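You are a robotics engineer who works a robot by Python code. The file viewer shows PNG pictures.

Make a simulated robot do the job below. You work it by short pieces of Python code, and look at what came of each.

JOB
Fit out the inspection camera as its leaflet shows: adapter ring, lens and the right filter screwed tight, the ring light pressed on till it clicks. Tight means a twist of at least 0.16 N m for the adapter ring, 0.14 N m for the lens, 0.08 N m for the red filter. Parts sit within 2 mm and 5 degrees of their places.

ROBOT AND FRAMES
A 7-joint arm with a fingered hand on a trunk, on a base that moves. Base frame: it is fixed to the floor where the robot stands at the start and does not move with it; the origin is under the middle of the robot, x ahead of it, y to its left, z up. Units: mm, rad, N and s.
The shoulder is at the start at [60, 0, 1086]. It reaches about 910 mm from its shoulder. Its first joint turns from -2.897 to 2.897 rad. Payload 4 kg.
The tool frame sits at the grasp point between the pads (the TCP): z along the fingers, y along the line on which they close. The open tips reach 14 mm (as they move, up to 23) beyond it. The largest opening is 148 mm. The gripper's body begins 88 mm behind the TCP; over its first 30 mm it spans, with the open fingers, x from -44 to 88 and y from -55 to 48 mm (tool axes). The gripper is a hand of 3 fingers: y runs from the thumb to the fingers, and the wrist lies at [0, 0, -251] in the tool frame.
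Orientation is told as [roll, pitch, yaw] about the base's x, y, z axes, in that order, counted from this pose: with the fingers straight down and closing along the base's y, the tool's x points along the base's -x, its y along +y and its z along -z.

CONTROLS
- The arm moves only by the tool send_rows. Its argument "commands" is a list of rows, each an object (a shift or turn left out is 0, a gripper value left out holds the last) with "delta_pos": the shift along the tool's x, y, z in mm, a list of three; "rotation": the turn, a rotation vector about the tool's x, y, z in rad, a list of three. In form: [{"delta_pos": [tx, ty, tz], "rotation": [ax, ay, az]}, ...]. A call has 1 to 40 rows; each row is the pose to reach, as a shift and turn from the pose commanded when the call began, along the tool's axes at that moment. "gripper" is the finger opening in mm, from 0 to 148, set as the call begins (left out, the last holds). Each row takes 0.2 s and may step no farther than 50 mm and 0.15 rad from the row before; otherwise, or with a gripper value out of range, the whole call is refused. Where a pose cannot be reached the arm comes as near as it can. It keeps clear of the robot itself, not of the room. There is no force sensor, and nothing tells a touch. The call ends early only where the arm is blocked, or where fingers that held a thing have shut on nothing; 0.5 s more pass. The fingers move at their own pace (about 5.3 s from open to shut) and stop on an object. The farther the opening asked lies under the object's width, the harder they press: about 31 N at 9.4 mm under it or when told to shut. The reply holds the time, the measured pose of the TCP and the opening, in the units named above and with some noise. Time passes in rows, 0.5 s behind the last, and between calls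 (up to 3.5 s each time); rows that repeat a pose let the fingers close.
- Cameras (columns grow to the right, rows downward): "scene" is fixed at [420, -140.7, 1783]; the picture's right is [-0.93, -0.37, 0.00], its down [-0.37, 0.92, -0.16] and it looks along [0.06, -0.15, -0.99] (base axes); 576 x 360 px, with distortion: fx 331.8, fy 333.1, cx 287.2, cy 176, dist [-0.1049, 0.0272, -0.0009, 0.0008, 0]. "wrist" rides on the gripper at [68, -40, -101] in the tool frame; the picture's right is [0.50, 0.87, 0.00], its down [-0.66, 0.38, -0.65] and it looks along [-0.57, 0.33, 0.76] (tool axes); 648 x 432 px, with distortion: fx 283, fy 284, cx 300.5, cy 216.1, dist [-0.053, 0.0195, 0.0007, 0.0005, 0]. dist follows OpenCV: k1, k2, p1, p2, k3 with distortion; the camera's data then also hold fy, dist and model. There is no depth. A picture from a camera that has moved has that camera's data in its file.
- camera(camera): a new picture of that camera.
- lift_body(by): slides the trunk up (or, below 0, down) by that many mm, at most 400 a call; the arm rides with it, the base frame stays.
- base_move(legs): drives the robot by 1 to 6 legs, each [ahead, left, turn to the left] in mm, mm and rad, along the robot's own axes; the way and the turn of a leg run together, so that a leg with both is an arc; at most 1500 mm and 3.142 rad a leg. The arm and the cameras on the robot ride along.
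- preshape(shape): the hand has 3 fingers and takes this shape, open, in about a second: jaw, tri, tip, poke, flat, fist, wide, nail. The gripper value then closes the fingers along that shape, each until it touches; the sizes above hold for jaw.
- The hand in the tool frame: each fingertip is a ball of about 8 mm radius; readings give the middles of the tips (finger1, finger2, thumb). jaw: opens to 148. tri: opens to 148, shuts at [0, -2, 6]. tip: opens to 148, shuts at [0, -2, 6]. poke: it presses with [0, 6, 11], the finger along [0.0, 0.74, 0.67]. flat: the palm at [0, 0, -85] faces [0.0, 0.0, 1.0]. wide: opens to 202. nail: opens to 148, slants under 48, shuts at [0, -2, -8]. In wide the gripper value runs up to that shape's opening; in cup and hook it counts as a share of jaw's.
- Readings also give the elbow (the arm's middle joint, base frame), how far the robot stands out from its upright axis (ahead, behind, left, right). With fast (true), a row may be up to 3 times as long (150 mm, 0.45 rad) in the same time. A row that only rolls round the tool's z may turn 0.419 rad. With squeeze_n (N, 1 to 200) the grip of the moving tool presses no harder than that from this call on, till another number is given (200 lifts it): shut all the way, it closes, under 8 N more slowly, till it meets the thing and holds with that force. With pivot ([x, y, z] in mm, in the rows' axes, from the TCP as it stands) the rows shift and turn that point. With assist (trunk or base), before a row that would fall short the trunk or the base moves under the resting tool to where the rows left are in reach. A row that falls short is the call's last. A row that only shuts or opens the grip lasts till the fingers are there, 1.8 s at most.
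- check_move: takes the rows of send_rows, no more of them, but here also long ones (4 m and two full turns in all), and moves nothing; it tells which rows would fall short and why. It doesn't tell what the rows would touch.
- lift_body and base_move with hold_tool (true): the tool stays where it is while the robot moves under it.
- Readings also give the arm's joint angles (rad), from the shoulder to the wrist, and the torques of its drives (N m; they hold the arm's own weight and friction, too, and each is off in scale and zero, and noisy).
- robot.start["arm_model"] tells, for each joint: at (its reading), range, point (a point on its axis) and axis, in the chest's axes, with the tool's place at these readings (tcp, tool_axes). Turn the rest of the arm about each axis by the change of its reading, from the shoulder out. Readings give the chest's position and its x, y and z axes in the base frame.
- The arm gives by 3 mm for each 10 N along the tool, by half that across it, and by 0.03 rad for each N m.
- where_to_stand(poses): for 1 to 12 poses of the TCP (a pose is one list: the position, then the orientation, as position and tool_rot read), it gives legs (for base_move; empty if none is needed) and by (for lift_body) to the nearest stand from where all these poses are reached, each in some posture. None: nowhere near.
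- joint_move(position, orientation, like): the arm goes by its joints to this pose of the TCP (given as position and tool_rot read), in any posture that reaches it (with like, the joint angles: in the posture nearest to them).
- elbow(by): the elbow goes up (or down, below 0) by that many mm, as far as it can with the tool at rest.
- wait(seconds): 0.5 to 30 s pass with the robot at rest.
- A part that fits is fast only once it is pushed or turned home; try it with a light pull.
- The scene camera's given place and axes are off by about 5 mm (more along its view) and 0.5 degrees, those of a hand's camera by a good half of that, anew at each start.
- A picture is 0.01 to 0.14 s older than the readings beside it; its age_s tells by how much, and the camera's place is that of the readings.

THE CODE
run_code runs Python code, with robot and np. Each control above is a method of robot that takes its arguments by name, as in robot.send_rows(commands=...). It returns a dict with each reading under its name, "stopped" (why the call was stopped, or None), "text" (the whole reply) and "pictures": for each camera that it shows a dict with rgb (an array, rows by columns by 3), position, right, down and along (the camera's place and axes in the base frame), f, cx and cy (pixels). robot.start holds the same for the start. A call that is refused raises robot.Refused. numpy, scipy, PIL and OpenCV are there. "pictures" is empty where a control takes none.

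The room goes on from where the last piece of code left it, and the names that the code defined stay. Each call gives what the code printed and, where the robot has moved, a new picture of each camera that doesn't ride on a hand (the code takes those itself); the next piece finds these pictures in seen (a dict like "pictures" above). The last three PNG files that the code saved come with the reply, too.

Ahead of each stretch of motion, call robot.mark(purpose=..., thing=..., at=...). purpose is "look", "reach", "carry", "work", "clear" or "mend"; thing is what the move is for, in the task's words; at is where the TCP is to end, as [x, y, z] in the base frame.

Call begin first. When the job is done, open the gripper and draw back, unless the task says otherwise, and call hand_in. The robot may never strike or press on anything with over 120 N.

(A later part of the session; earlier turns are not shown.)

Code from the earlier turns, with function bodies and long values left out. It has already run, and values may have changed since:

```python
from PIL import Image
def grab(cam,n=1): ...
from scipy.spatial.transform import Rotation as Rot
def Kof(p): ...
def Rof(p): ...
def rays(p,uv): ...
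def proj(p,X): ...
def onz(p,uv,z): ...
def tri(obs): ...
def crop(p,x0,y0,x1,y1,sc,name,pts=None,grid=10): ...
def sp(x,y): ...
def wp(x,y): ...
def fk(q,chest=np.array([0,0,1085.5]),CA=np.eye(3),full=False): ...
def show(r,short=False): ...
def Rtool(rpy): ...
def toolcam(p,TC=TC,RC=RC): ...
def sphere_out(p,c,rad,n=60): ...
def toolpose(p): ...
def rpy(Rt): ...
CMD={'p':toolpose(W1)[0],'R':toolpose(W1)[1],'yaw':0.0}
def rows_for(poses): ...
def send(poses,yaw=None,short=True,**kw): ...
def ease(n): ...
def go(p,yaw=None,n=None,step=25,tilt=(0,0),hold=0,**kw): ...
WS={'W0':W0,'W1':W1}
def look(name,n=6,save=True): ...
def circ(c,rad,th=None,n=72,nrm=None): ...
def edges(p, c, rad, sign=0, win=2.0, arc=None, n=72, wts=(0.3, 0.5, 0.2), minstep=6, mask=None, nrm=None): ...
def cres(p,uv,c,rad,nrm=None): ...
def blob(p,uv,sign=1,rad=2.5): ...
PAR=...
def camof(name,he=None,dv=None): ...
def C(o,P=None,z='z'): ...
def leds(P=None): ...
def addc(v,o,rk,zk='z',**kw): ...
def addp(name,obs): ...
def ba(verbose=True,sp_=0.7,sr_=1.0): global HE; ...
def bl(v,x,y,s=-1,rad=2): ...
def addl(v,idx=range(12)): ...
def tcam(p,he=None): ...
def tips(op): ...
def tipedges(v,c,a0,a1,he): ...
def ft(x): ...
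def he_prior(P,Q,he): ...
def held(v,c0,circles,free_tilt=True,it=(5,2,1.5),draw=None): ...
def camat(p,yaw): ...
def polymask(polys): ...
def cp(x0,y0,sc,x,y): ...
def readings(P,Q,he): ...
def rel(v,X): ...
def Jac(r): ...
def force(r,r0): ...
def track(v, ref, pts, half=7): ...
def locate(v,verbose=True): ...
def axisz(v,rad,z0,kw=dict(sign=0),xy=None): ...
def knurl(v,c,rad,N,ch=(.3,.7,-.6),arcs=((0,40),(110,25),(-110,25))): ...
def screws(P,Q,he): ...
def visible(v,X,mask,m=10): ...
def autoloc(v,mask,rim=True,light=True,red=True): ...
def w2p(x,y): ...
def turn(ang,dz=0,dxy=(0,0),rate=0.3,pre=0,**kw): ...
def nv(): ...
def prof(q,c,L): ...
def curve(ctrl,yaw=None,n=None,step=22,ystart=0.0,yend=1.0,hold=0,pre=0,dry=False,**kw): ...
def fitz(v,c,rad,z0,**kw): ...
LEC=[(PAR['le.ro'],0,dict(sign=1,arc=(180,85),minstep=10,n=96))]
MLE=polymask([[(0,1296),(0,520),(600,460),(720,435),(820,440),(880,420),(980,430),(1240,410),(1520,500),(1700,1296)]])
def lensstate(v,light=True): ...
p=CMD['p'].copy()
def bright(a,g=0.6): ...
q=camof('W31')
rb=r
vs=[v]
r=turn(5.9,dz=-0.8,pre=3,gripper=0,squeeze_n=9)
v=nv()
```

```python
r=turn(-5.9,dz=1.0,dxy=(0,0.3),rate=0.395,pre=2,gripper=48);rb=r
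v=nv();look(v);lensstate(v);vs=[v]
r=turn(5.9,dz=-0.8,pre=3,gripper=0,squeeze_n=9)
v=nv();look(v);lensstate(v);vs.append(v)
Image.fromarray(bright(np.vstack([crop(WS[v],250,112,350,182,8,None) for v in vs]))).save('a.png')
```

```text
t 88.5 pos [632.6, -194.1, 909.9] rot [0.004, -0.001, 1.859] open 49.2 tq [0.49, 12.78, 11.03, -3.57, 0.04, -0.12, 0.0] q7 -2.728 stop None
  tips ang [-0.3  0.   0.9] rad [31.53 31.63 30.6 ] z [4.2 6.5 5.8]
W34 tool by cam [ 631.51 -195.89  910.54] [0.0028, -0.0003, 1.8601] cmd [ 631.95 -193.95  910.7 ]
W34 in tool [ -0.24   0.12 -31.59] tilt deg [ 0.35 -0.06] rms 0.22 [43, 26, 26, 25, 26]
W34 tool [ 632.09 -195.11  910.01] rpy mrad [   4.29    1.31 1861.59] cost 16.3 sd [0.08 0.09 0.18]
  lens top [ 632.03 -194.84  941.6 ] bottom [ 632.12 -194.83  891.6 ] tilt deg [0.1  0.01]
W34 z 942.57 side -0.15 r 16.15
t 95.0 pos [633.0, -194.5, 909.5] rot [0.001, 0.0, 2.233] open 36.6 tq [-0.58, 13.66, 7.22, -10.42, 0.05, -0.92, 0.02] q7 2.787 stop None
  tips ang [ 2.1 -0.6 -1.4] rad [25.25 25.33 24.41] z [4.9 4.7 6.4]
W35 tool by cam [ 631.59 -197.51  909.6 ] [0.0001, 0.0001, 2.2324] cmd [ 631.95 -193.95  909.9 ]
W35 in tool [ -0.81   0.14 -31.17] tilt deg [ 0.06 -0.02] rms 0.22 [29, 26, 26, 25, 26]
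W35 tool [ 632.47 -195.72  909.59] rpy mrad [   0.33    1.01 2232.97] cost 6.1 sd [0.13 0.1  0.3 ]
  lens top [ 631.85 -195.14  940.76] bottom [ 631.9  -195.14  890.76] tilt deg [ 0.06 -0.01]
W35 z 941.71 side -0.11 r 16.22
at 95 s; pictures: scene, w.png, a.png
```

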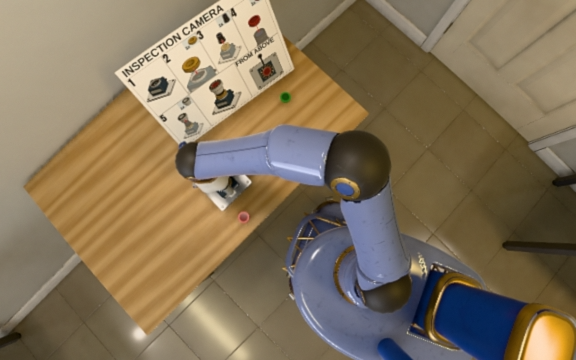

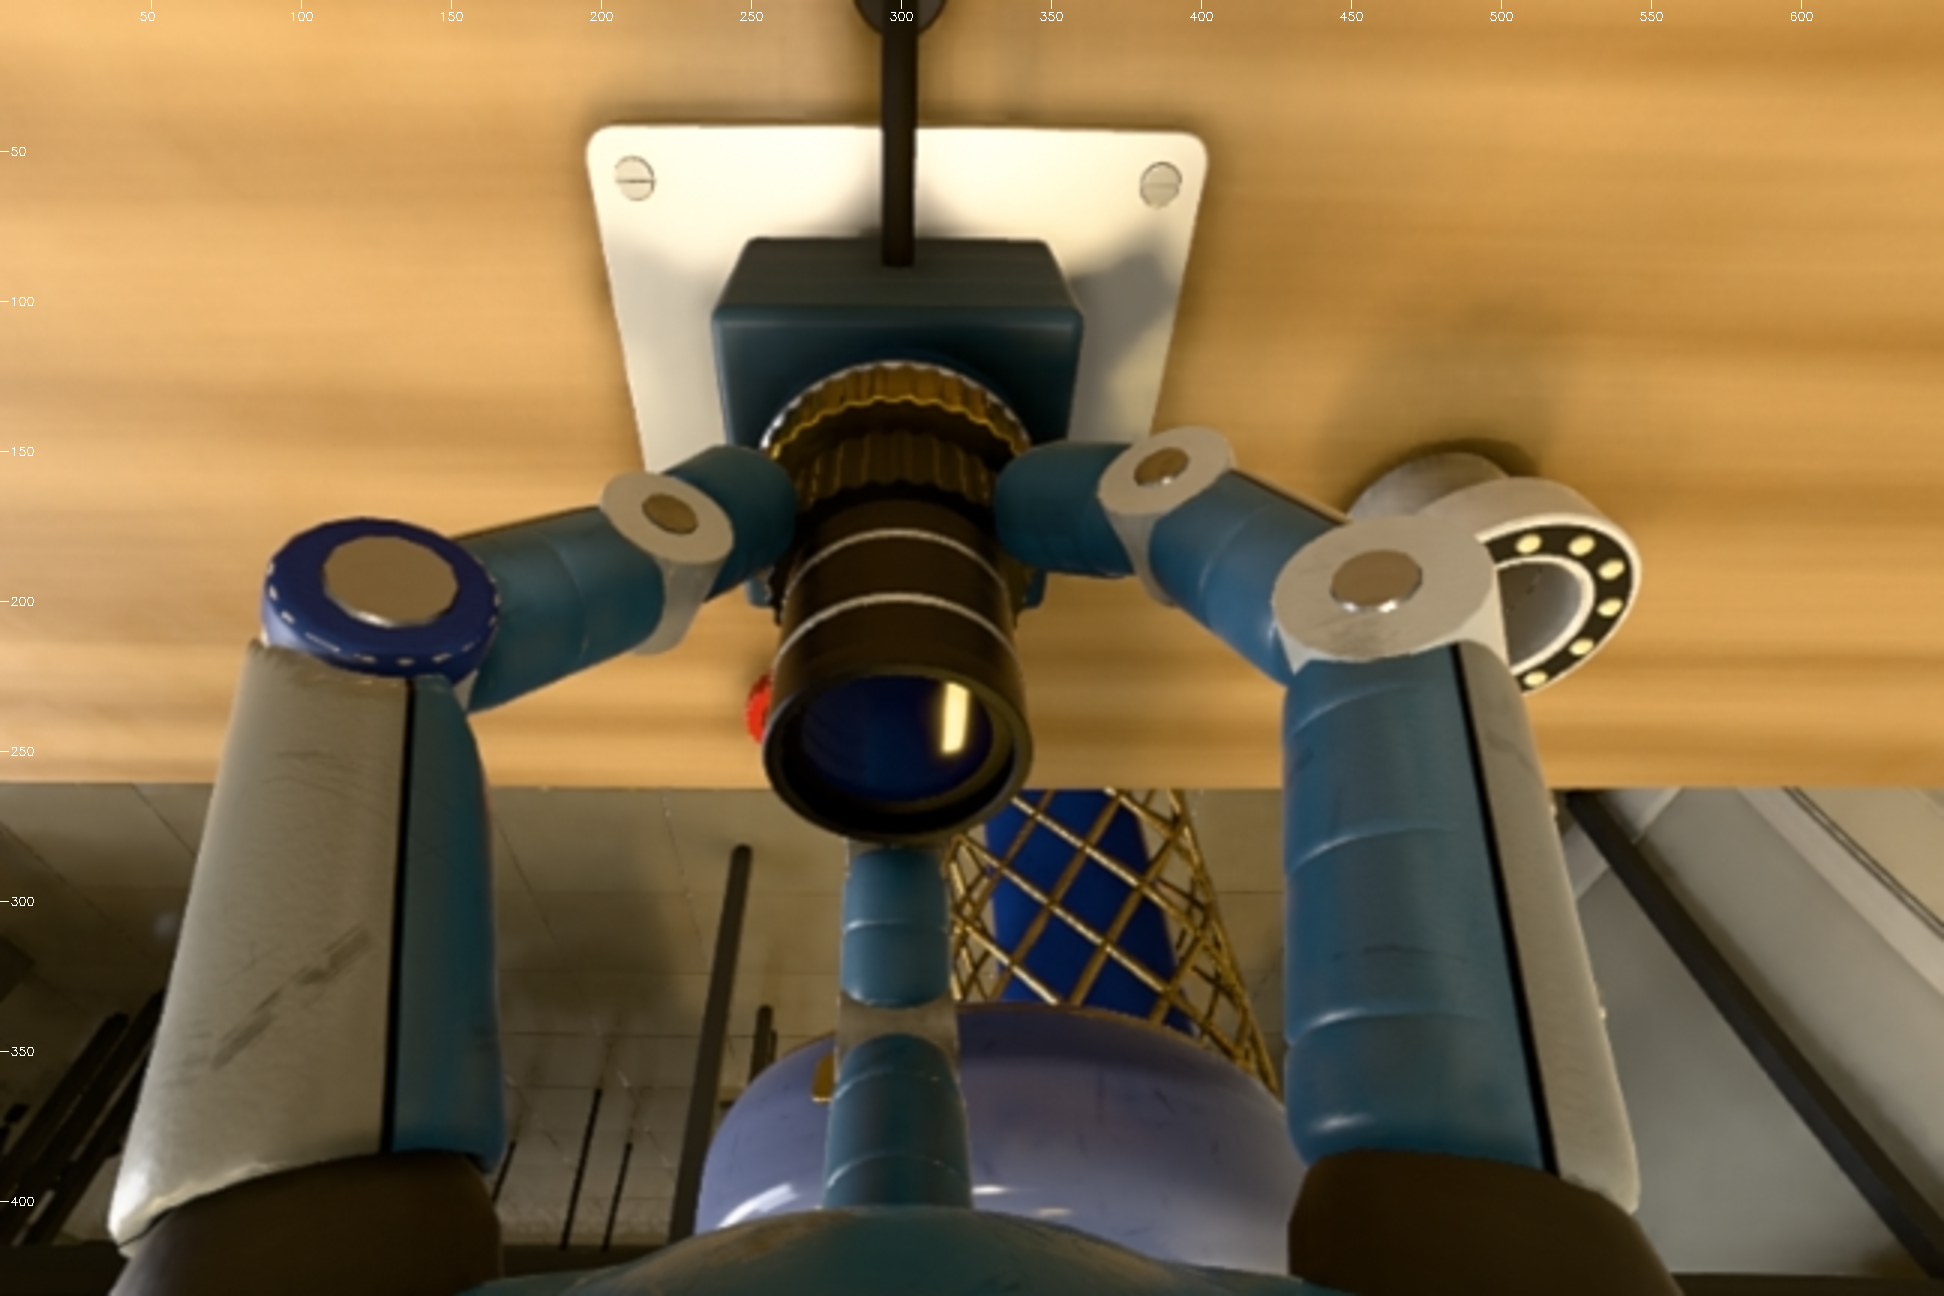

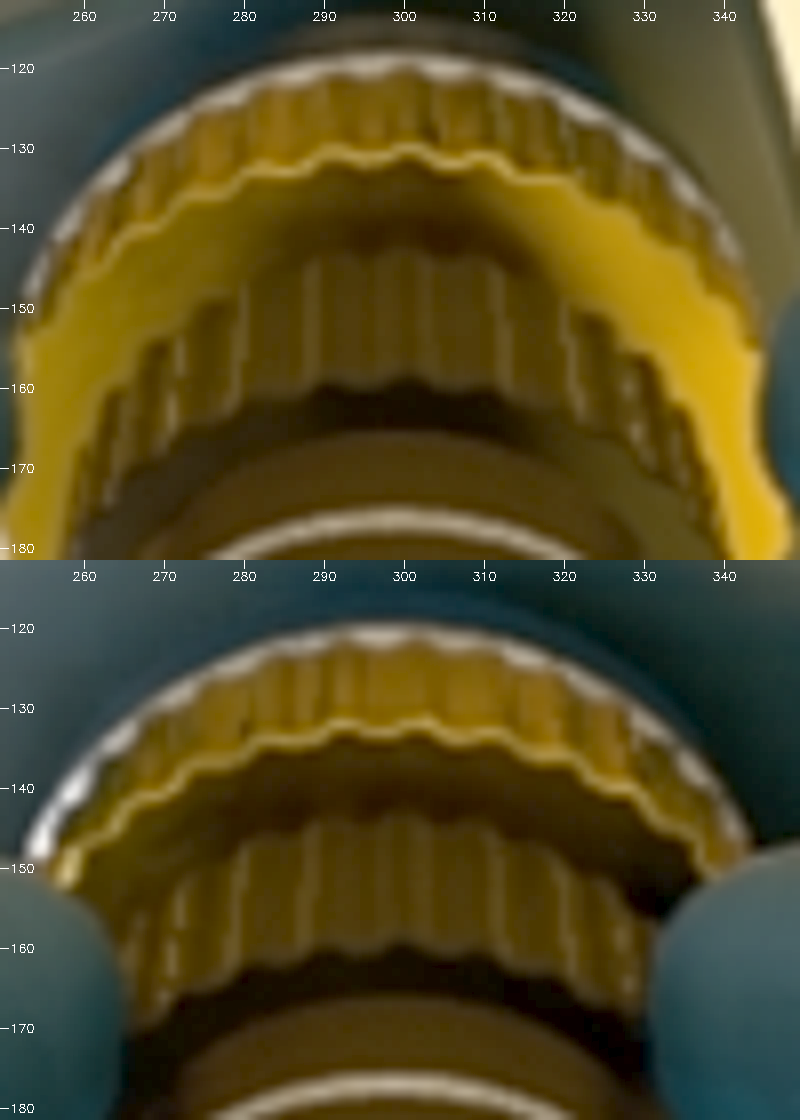

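```python
r=turn(-5.9,dz=0.1,dxy=(0,0),rate=0.395,pre=2,gripper=48);rb=r
v=nv();look(v);vs=[v]
for i,a in enumerate([1.7,1.5,1.5,1.2]):
    r=turn(a,dz=-0.13*a,pre=3 if i==0 else 0,gripper=0,squeeze_n=9)
    v=nv();look(v);vs.append(v)
    if abs(r['joint torques'][6])>0.10 or r['stopped']: break
lensstate(v)
Image.fromarray(bright(np.vstack([crop(WS[v],250,122,350,167,8,None) for v in vs]))).save('a.png')
```

```text
t 99.6 pos [633.5, -195.1, 911.2] rot [-0.002, 0.001, 1.854] open 47.4 tq [1.17, 12.82, 10.79, -3.01, 0.03, -0.26, 0.07] q7 -2.721 stop None
  tips ang [ 1.7 -1.2 -0.4] rad [31.25 31.23 32.5 ] z [5.8 5.8 6.1]
W36 tool by cam [ 632.55 -197.49  910.47] [-0.002, -0.0008, 1.8547] cmd [ 631.95 -193.95  910.  ]
t 102.5 pos [632.8, -195.6, 910.1] rot [-0.002, 0.0, 0.15] open 35.8 tq [1.27, 13.03, 10.63, -5.99, -0.22, -0.12, 0.0] q7 -1.1 stop None
  tips ang [-0.3  0.9  0.5] rad [26.25 24.85 24.8 ] z [6.1 5.9 4.9]
W37 tool by cam [ 632.42 -194.76  909.95] [-0.0016, -0.0002, 0.1514] cmd [ 631.95 -193.95  909.78]
t 104.0 pos [632.8, -195.2, 910.1] rot [0.002, 0.002, -1.352] open 34.9 tq [2.12, 13.69, 7.99, -8.97, -0.49, -0.39, 0.01] q7 0.262 stop None
  tips ang [-1.3  1.4 -0.5] rad [25.2  25.73 24.7 ] z [6.2 5.9 5.6]
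W38 tool by cam [ 634.39 -196.52  910.64] [-0.0004, 0.0036, -1.35] cmd [ 631.95 -193.95  909.58]
t 105.4 pos [633.2, -195.1, 909.7] rot [-0.002, -0.004, -2.853] open 34.9 tq [2.66, 12.4, 5.3, -8.68, -0.36, -0.26, 0.02] q7 1.649 stop None
  tips ang [ 1.6  1.6 -0.5] rad [25.01 25.46 24.7 ] z [6.2 6.2 5.6]
W39 tool by cam [ 633.83 -196.76  909.49] [-0.0023, -0.0041, -2.8513] cmd [ 631.95 -193.95  909.39]
t 106.7 pos [633.3, -195.4, 909.6] rot [0.002, 0.003, 2.234] open 35.9 tq [1.1, 13.6, 5.51, -8.91, -0.21, -0.21, -0.03] q7 2.794 stop None
  tips ang [ 1.6  1.6 -1.1] rad [25.01 27.29 25.  ] z [6.2 6.  5.1]
W40 tool by cam [ 632.69 -196.53  909.94] [0.0003, 0.001, 2.2342] cmd [ 631.95 -193.95  909.23]
W40 in tool [ -1.38   0.18 -31.13] tilt deg [ 0.18 -0.11] rms 0.22 [29, 26, 26, 25, 26]
W40 tool [ 632.81 -196.27  908.92] rpy mrad [   1.84    1.74 2233.98] cost 5.9 sd [0.14 0.1  0.33]
  lens top [ 631.84 -195.22  940.04] bottom [ 631.88 -195.17  890.04] tilt deg [0.05 0.05]
W40 z 940.71 side -0.17 r 16.35
at 107 s; pictures: scene, w.png, a.png
```

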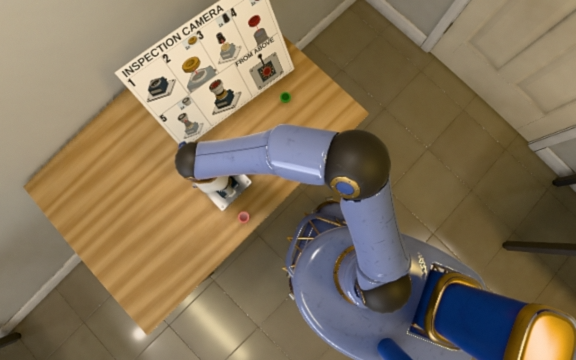

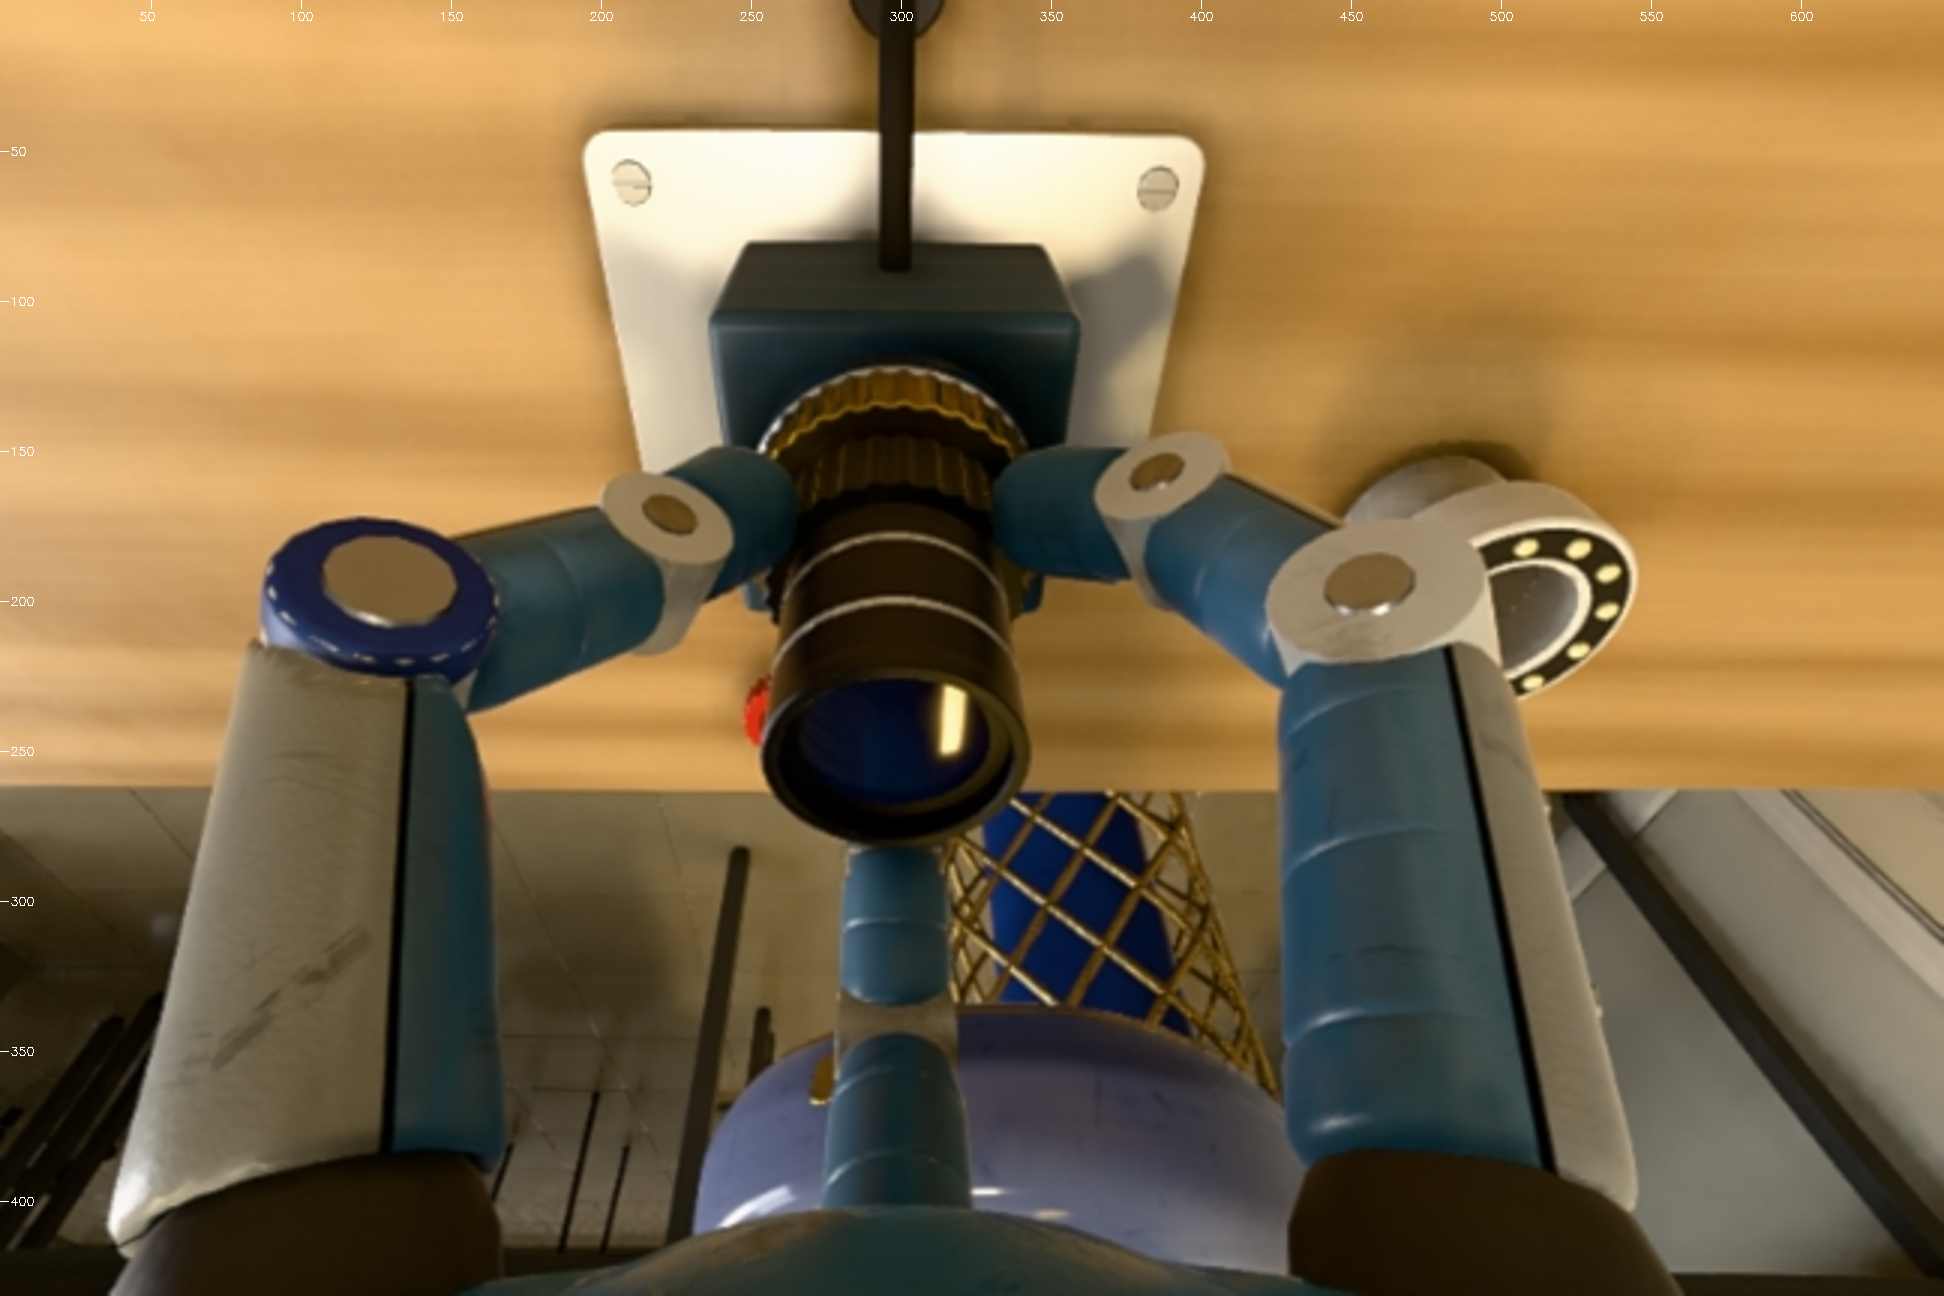

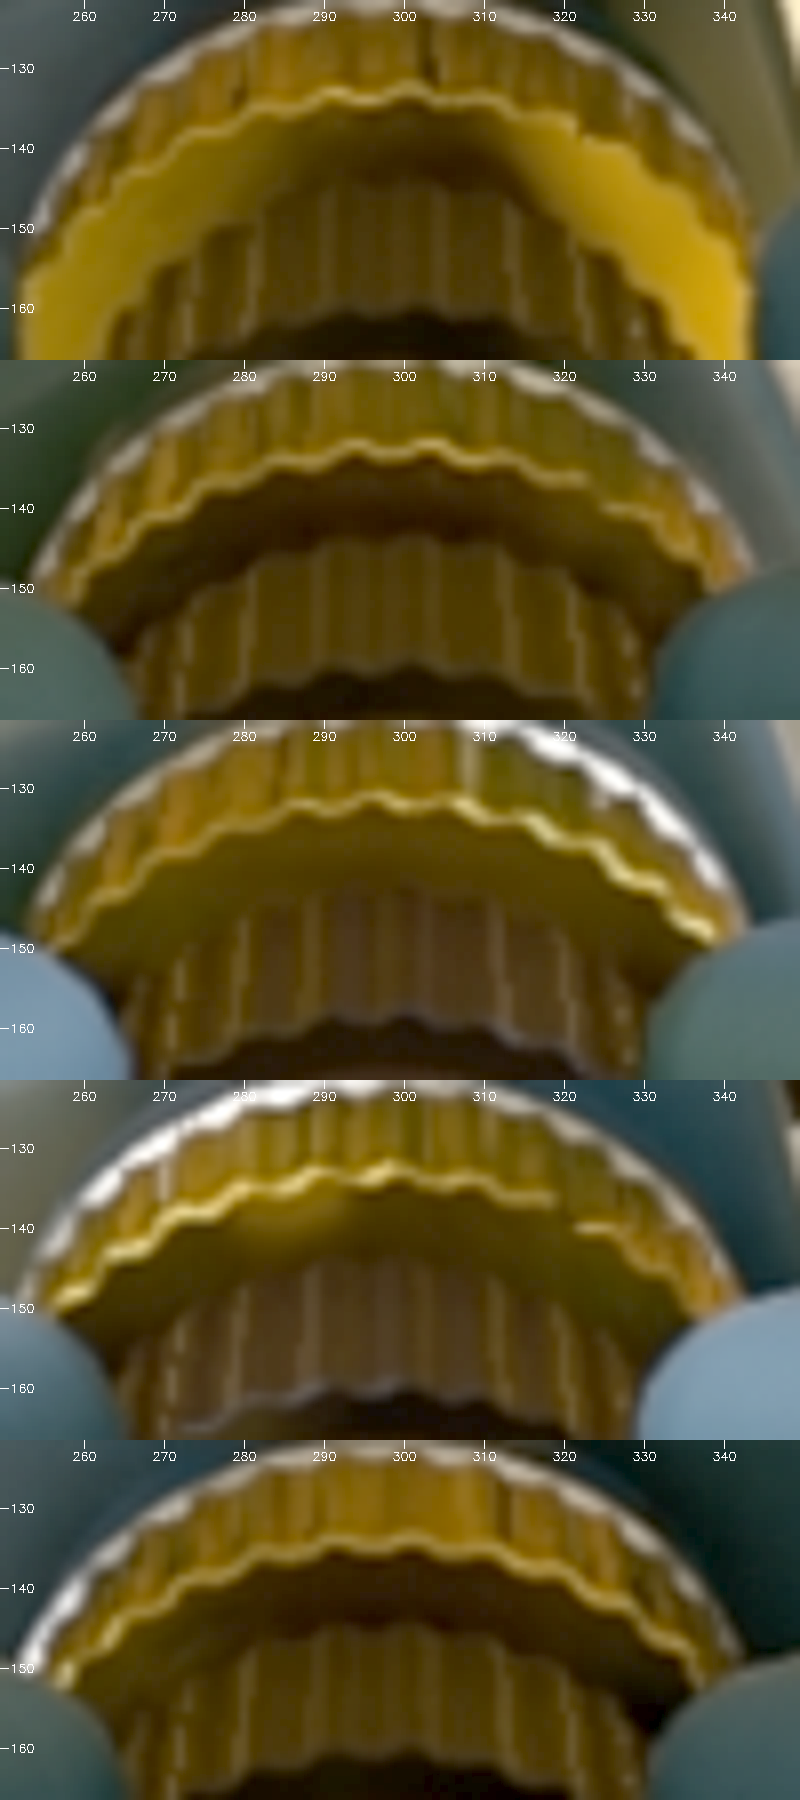

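```python
r=turn(-5.9,dz=0.1,dxy=(-0.2,0.3),rate=0.395,pre=2,gripper=48);rb=r
v=nv();look(v);vs=[v]
for i,a in enumerate([0.9,0.85,0.85,0.85,0.85,0.8,0.8]):
    r=turn(a,dz=-0.13*a,pre=3 if i==0 else 0,gripper=0,squeeze_n=9)
    v=nv();look(v);vs.append(v)
    if abs(r['joint torques'][6])>0.10 or r['stopped']: break
lensstate(v)
Image.fromarray(bright(np.vstack([crop(WS[v],250,122,350,167,8,None) for v in vs[-4:]]))).save('a.png')
```

```text
t 111.5 pos [634.8, -195.7, 911.0] rot [0.002, -0.002, 1.854] open 47.4 tq [0.26, 12.64, 10.65, -3.64, 0.14, -0.09, -0.01] q7 -2.723 stop None
  tips ang [ 0.5  1.5 -0.2] rad [31.11 32.53 32.5 ] z [6.  5.4 6.3]
W41 tool by cam [ 631.47 -197.52  909.57] [0.0017, 0.0, 1.8555] cmd [ 631.75 -193.65  909.33]
t 114.0 pos [634.4, -195.7, 910.6] rot [0.002, -0.002, 0.95] open 35.6 tq [0.06, 13.84, 11.4, -4.68, 0.06, -0.35, 0.03] q7 -1.859 stop None
  tips ang [-1.2 -2.9 -0.7] rad [25.55 25.38 25.3 ] z [6.4 6.1 4.7]
W42 tool by cam [ 632.01 -195.36  909.07] [0.0044, -0.0012, 0.9491] cmd [ 631.75 -193.65  909.22]
t 115.1 pos [632.4, -195.1, 910.1] rot [0.0, -0.003, 0.107] open 35.6 tq [0.86, 12.91, 11.28, -6.54, 0.11, -0.74, 0.23] q7 -1.065 stop None
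  tips ang [-10.   -7.4  -0.7] rad [26.07 24.54 25.3 ] z [5.5 6.3 4.7]
W43 tool by cam [ 632.58 -195.    910.3 ] [0.0003, -0.0027, 0.1087] cmd [ 631.75 -193.65  909.11]
W43 in tool [ -0.98   0.81 -30.51] tilt deg [-0.    0.14] rms 0.23 [40, 24, 25, 24, 26]
W43 tool [ 632.95 -195.57  909.51] rpy mrad [  1.34  -3.06 110.05] cost 9.9 sd [0.1  0.09 0.19]
  lens top [ 633.75 -194.71  940.03] bottom [ 633.77 -194.64  890.03] tilt deg [0.03 0.08]
W43 z 940.97 side -0.14 r 16.21
at 115 s; pictures: scene, w.png, a.png
```

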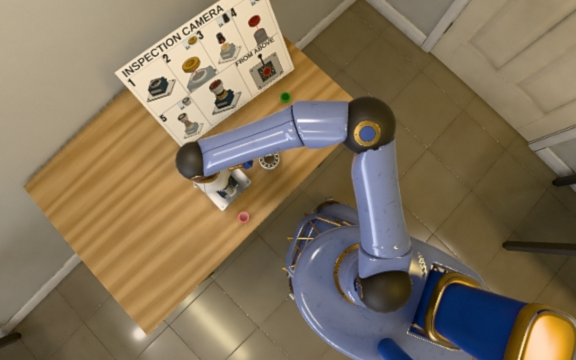

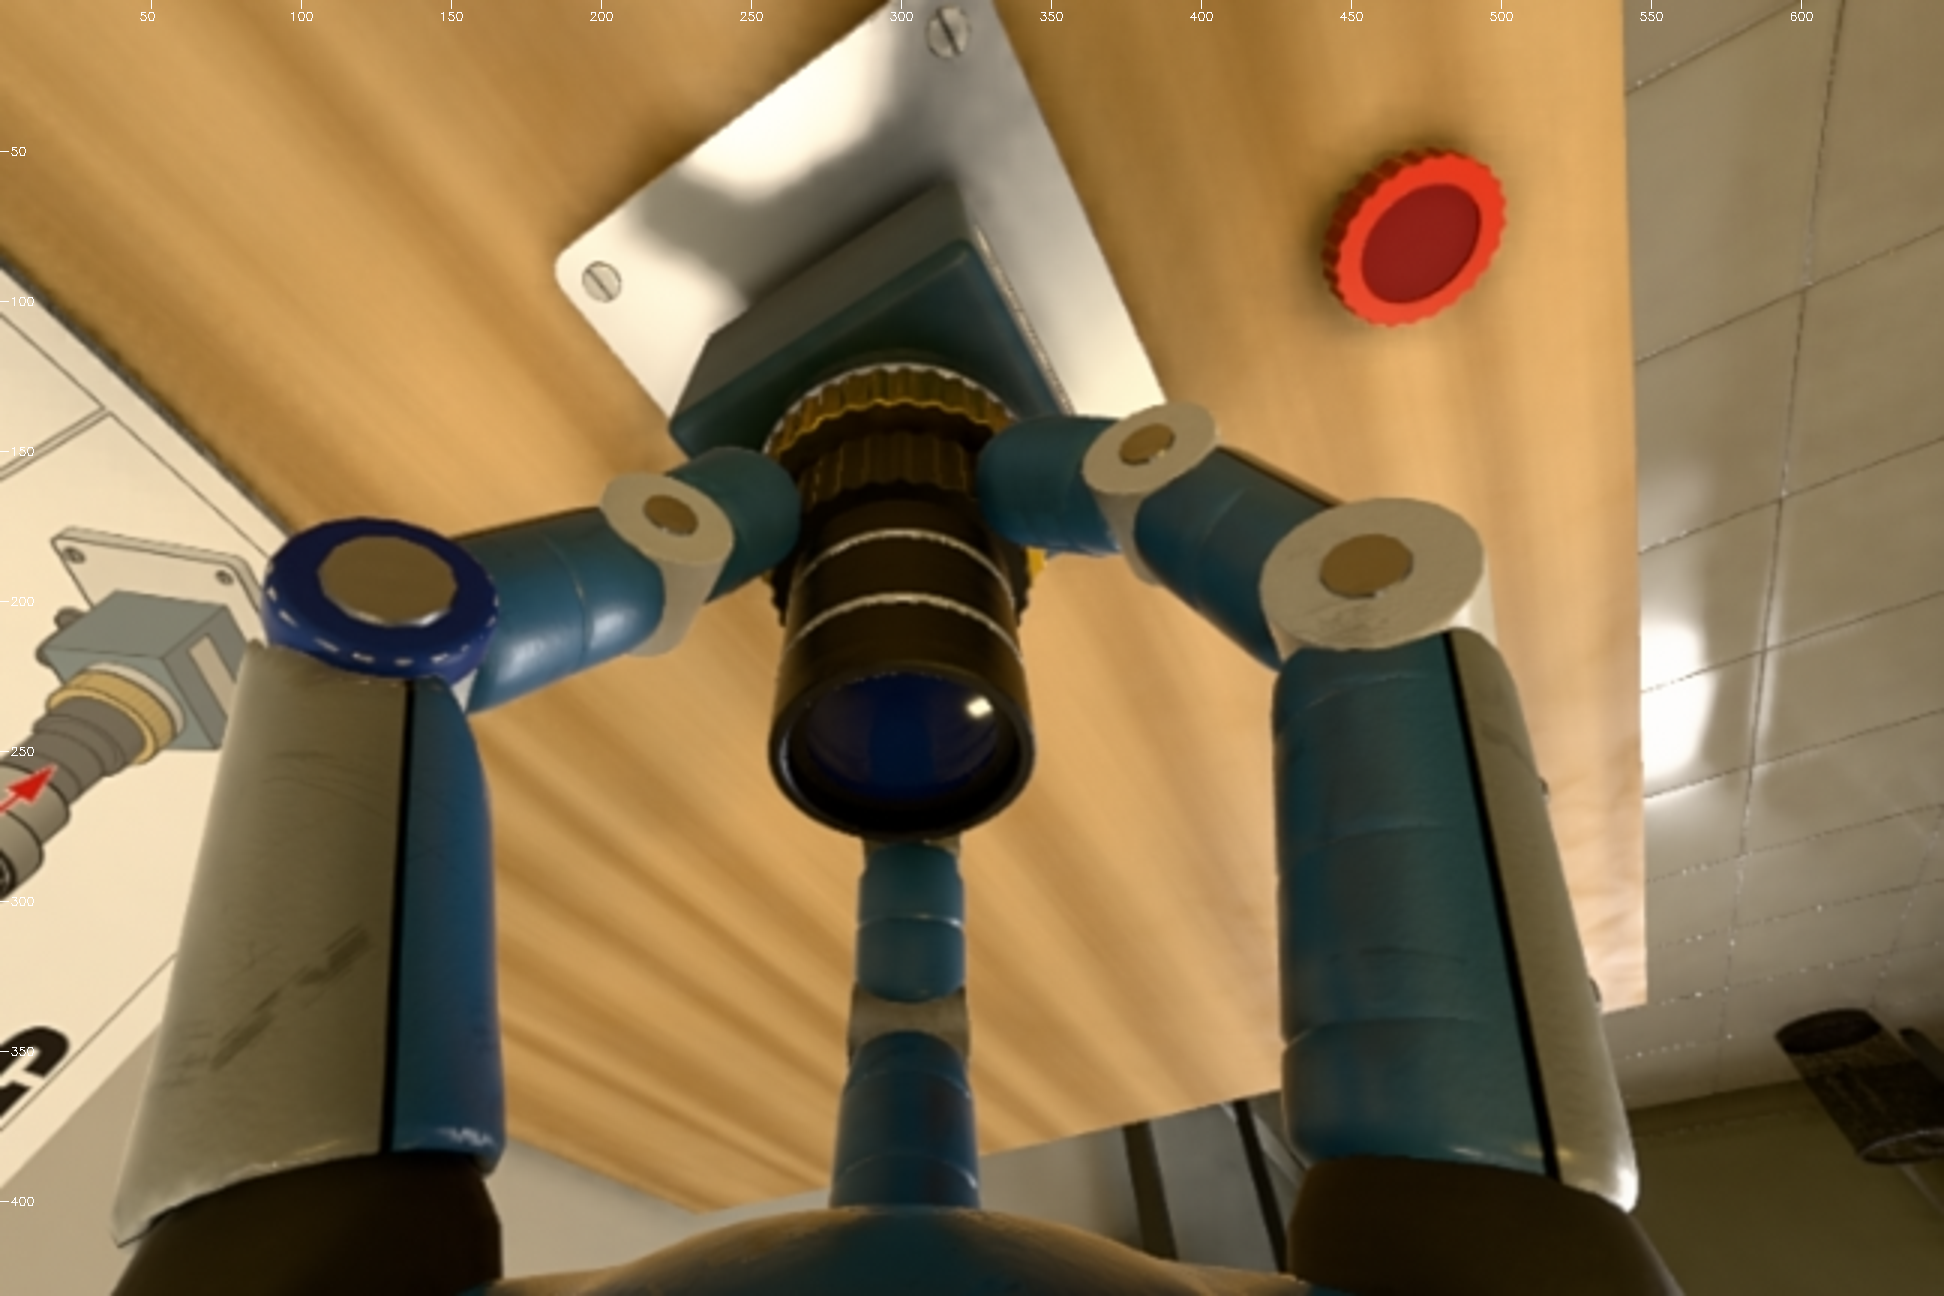

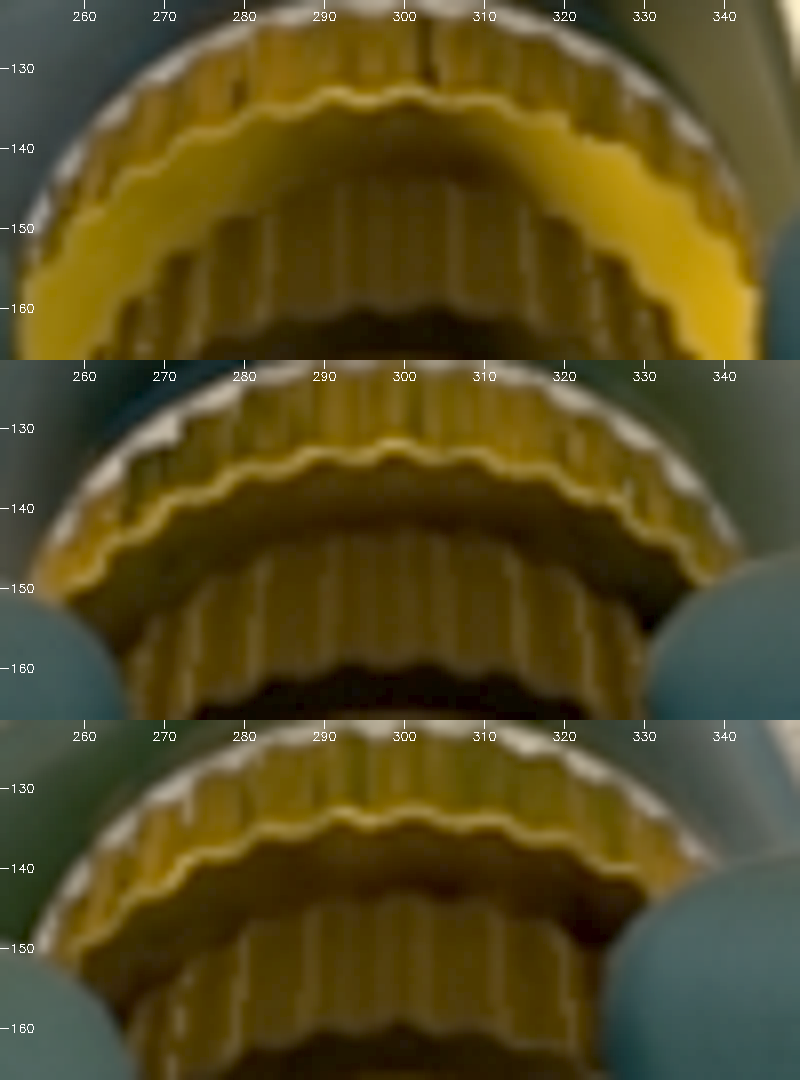

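```python
r=turn(0.07,gripper=0,squeeze_n=11)
v=nv();look(v,save=False);lensstate(v)
# measure the red filter from the views so far
ims=[]
for w in ['W9','W12','W24','W43']:
    q=camof(w);u=proj(q,C('red'))[0].astype(int);h=42 if w!='W12' else 28
    ims.append(crop(q,u[0]-h,u[1]-h,u[0]+h,u[1]+h,10 if h==42 else 15,None,prof(q,C('red'),[(PAR['red.ri'],PAR['red.z']),(16.5,PAR['red.z']),(16.5,PAR['red.z']-8)])))
Image.fromarray(np.vstack([np.hstack(ims[:2]),np.hstack(ims[2:])])).save('a.png')
q=camof('W25');u=proj(q,C('red'))[0].astype(int)
a=crop(q,u[0]-20,u[1]-20,u[0]+20,u[1]+15,20,None,prof(q,C('red'),[(16.5,PAR['red.z']),(16.5,PAR['red.z']-8)]))
q=camof('W4');b=crop(q,330,240,450,380,5,None,prof(q,C('li'),[(28.5,PAR['li.z']),(28.5,PAR['li.z']-16),(21,822)]))
Image.fromarray(np.hstack([a,b])).save('b.png')
```

```text
t 115.8 pos [631.7, -194.5, 909.6] rot [0.001, -0.002, 0.042] open 35.6 tq [-1.23, 13.06, 11.88, -7.21, 0.33, -1.27, 0.38] q7 -1.004 stop None
  tips ang [-8.6 -2.8 -0.7] rad [24.16 25.69 25.3 ] z [6.2 6.1 4.7]
W44 tool by cam [ 632.75 -194.38  909.62] [0.0005, -0.003, 0.0409] cmd [ 631.75 -193.65  909.11]
W44 in tool [ -1.48   0.46 -30.57] tilt deg [0.2  0.24] rms 0.21 [36, 25, 26, 26, 26]
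W44 tool [ 632.34 -195.16  909.51] rpy mrad [ 1.25 -2.68 44.94] cost 13.5 sd [0.1  0.09 0.19]
  lens top [ 633.72 -194.68  940.09] bottom [ 633.65 -194.79  890.09] tilt deg [-0.08 -0.13]
W44 z 940.94 side -0.25 r 16.25
at 116 s; pictures: scene, a.png, b.png
```

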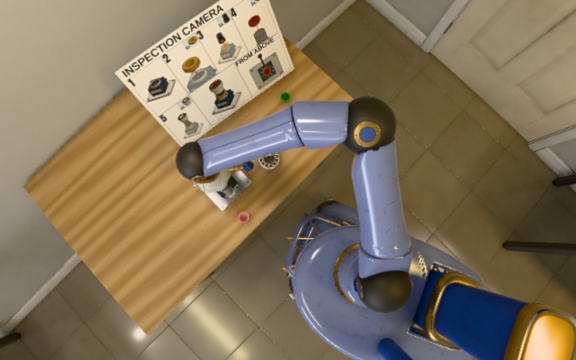

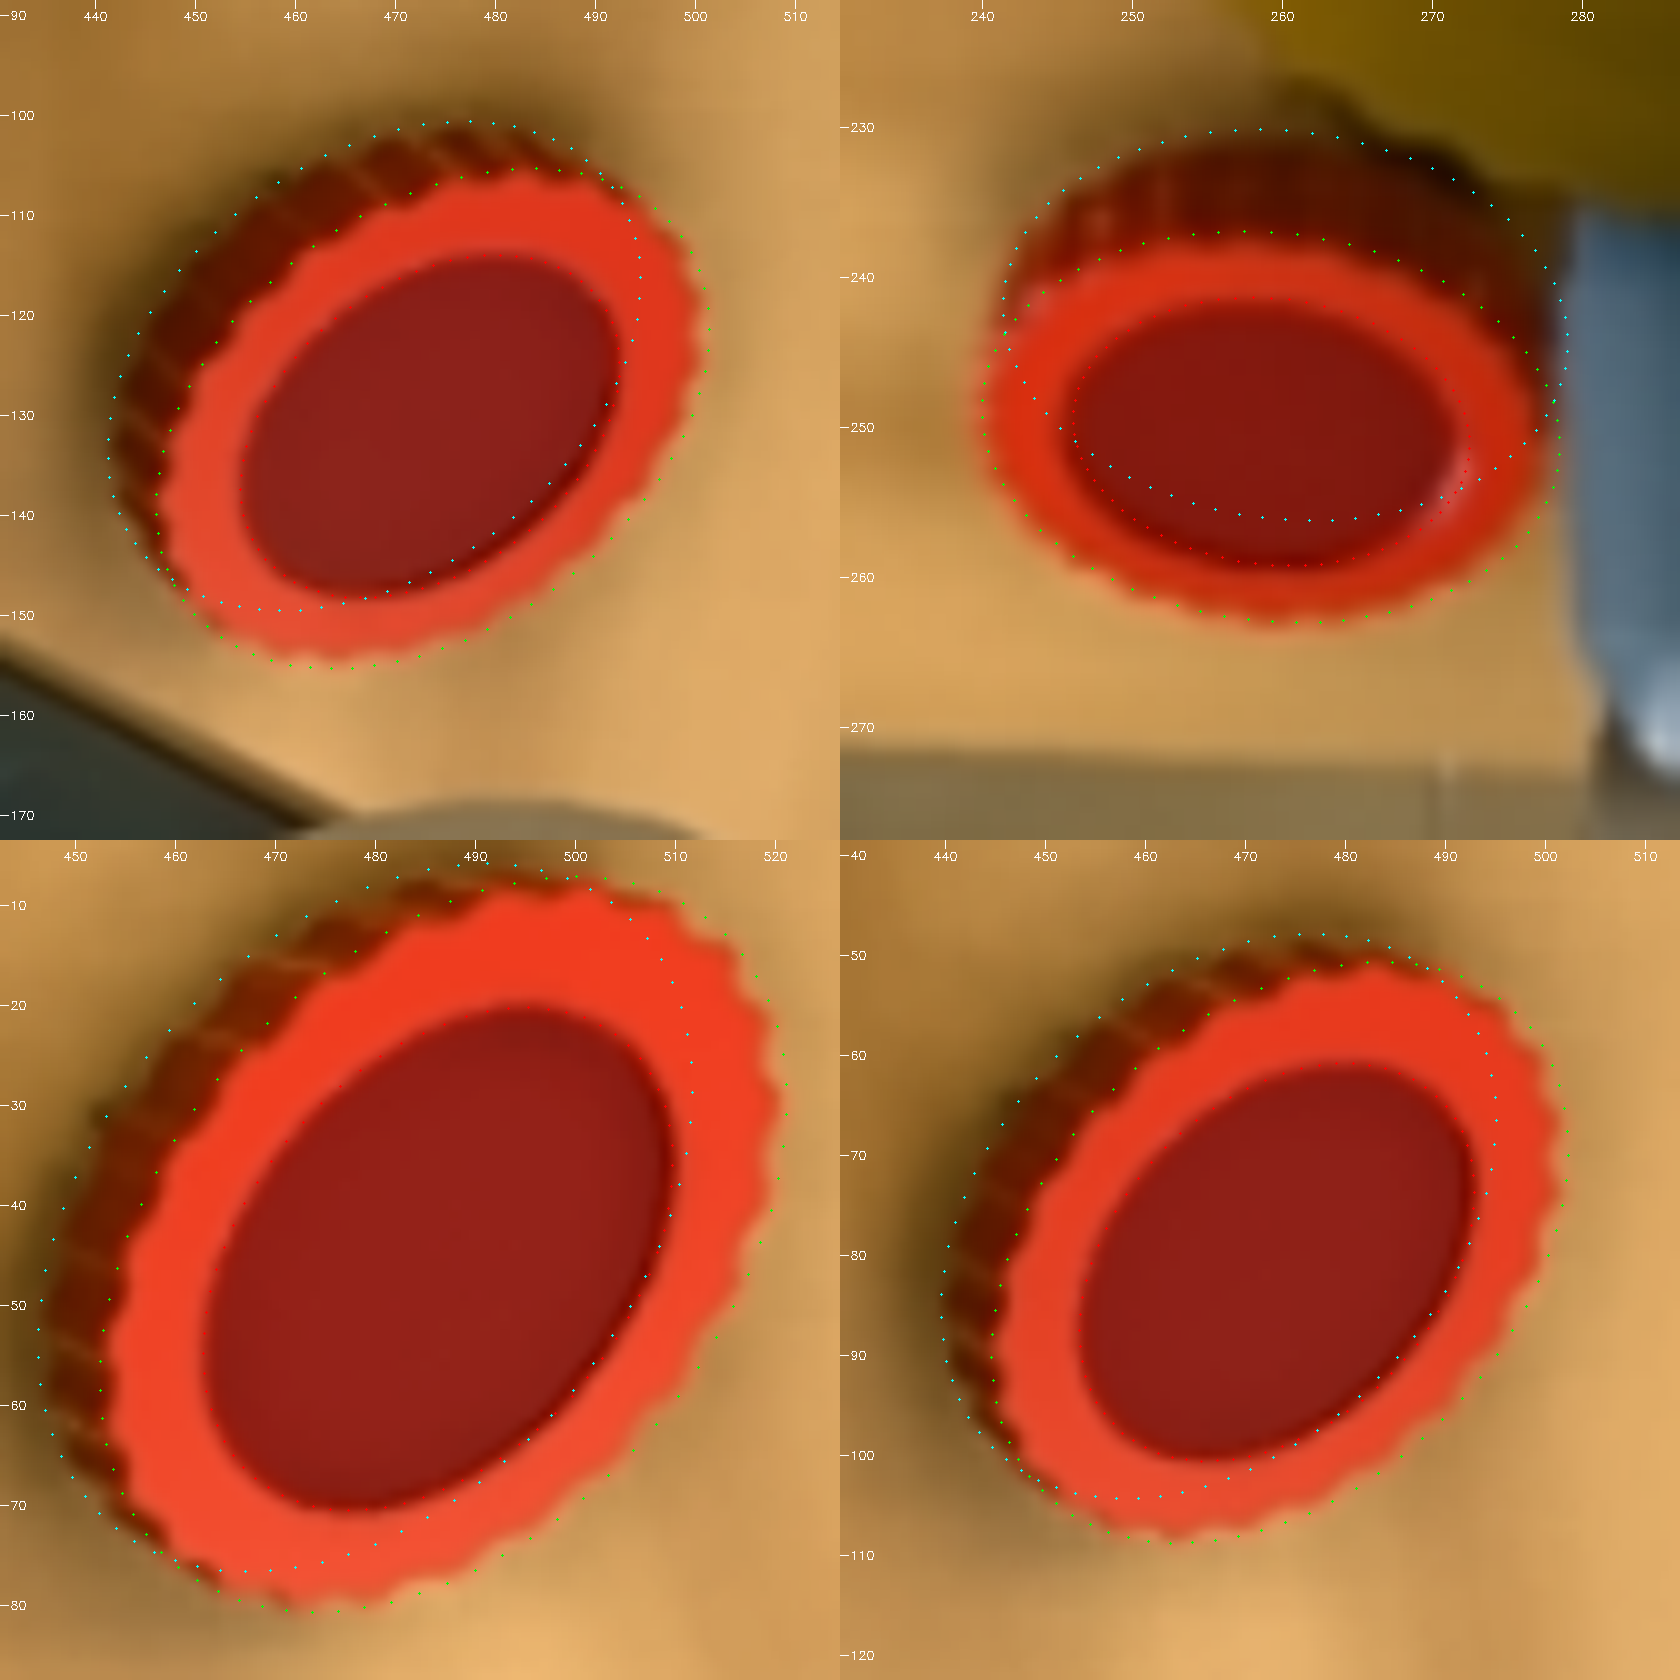

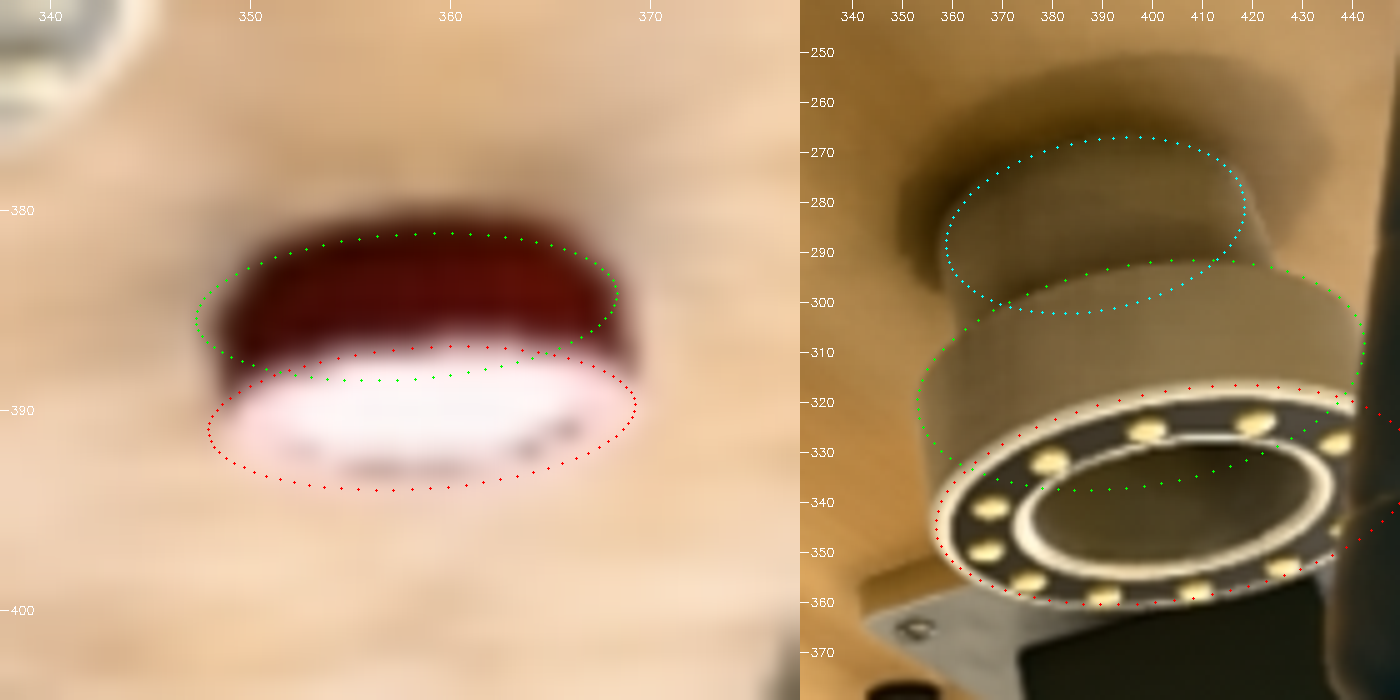

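```python
robot.mark(purpose='clear',thing='lens',at=[632,-195,962])
r=curve([[631.8,-193.8,962]],n=4,pre=2,gripper=48)
v=nv();look(v);vtop=v
robot.mark(purpose='reach',thing='red filter',at=[547,-129,837])
r=curve([[612,-178,978],[546.2,-127.5,985],[546.2,-127.5,930],[546.2,-127.5,852]],0.1,step=21)
v=nv();look(v)
addc(v,'red','ri',sign=1,win=6,wts=(1,0,0));locate(v,False);addc(v,'red','ri',sign=1,win=1.5,wts=(1,0,0));locate(v);print(rel(v,C('red')))
FIC=[(PAR['red.ri'],0,dict(sign=1,wts=(1,0,0)))]
held(v,rel(v,C('red')),FIC,free_tilt=False)
q=camof(vtop);autoloc(vtop,MLE);q=camof(vtop)
crop(q,200,60,400,220,7,'a.png',prof(q,C('mo'),[(16.4,940.3),(25,892.8)]));
```

```text
t 118.3 pos [633.3, -196.2, 963.2] rot [0.002, -0.002, 0.034] open 48.3 tq [0.88, 12.31, 9.35, -6.11, 0.16, 0.0, -0.03] q7 -1.049 stop None
W45 tool by cam [ 634.21 -195.33  963.94] [0.0011, -0.0014, 0.0335] cmd [ 631.8 -193.8  962. ]
t 120.6 pos [547.0, -127.3, 851.5] rot [0.004, -0.002, 0.105] open 48.3 tq [1.07, 11.15, 8.39, -3.38, 0.06, -0.23, 0.04] q7 -0.714 stop None
W46 tool by cam [ 548.62 -127.5   851.88] [0.0052, -0.0024, 0.104] cmd [ 546.2 -127.5  852. ]
W46 tool [ 548.94 -128.44  851.65] rpy mrad [  5.06  -2.42 104.  ] cost 5.2 sd [0.18 0.14 0.35]
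[ 2.05 -0.42 19.1 ]
W46 in tool [ 2.01 -0.4  19.17] tilt deg [0. 0.] rms 0.15 [72]
W45 tool [ 633.66 -195.56  963.24] rpy mrad [ 1.21 -2.48 36.85] cost 15.6 sd [0.16 0.15 0.26]
at 121 s; pictures: scene, w.png, a.png
```

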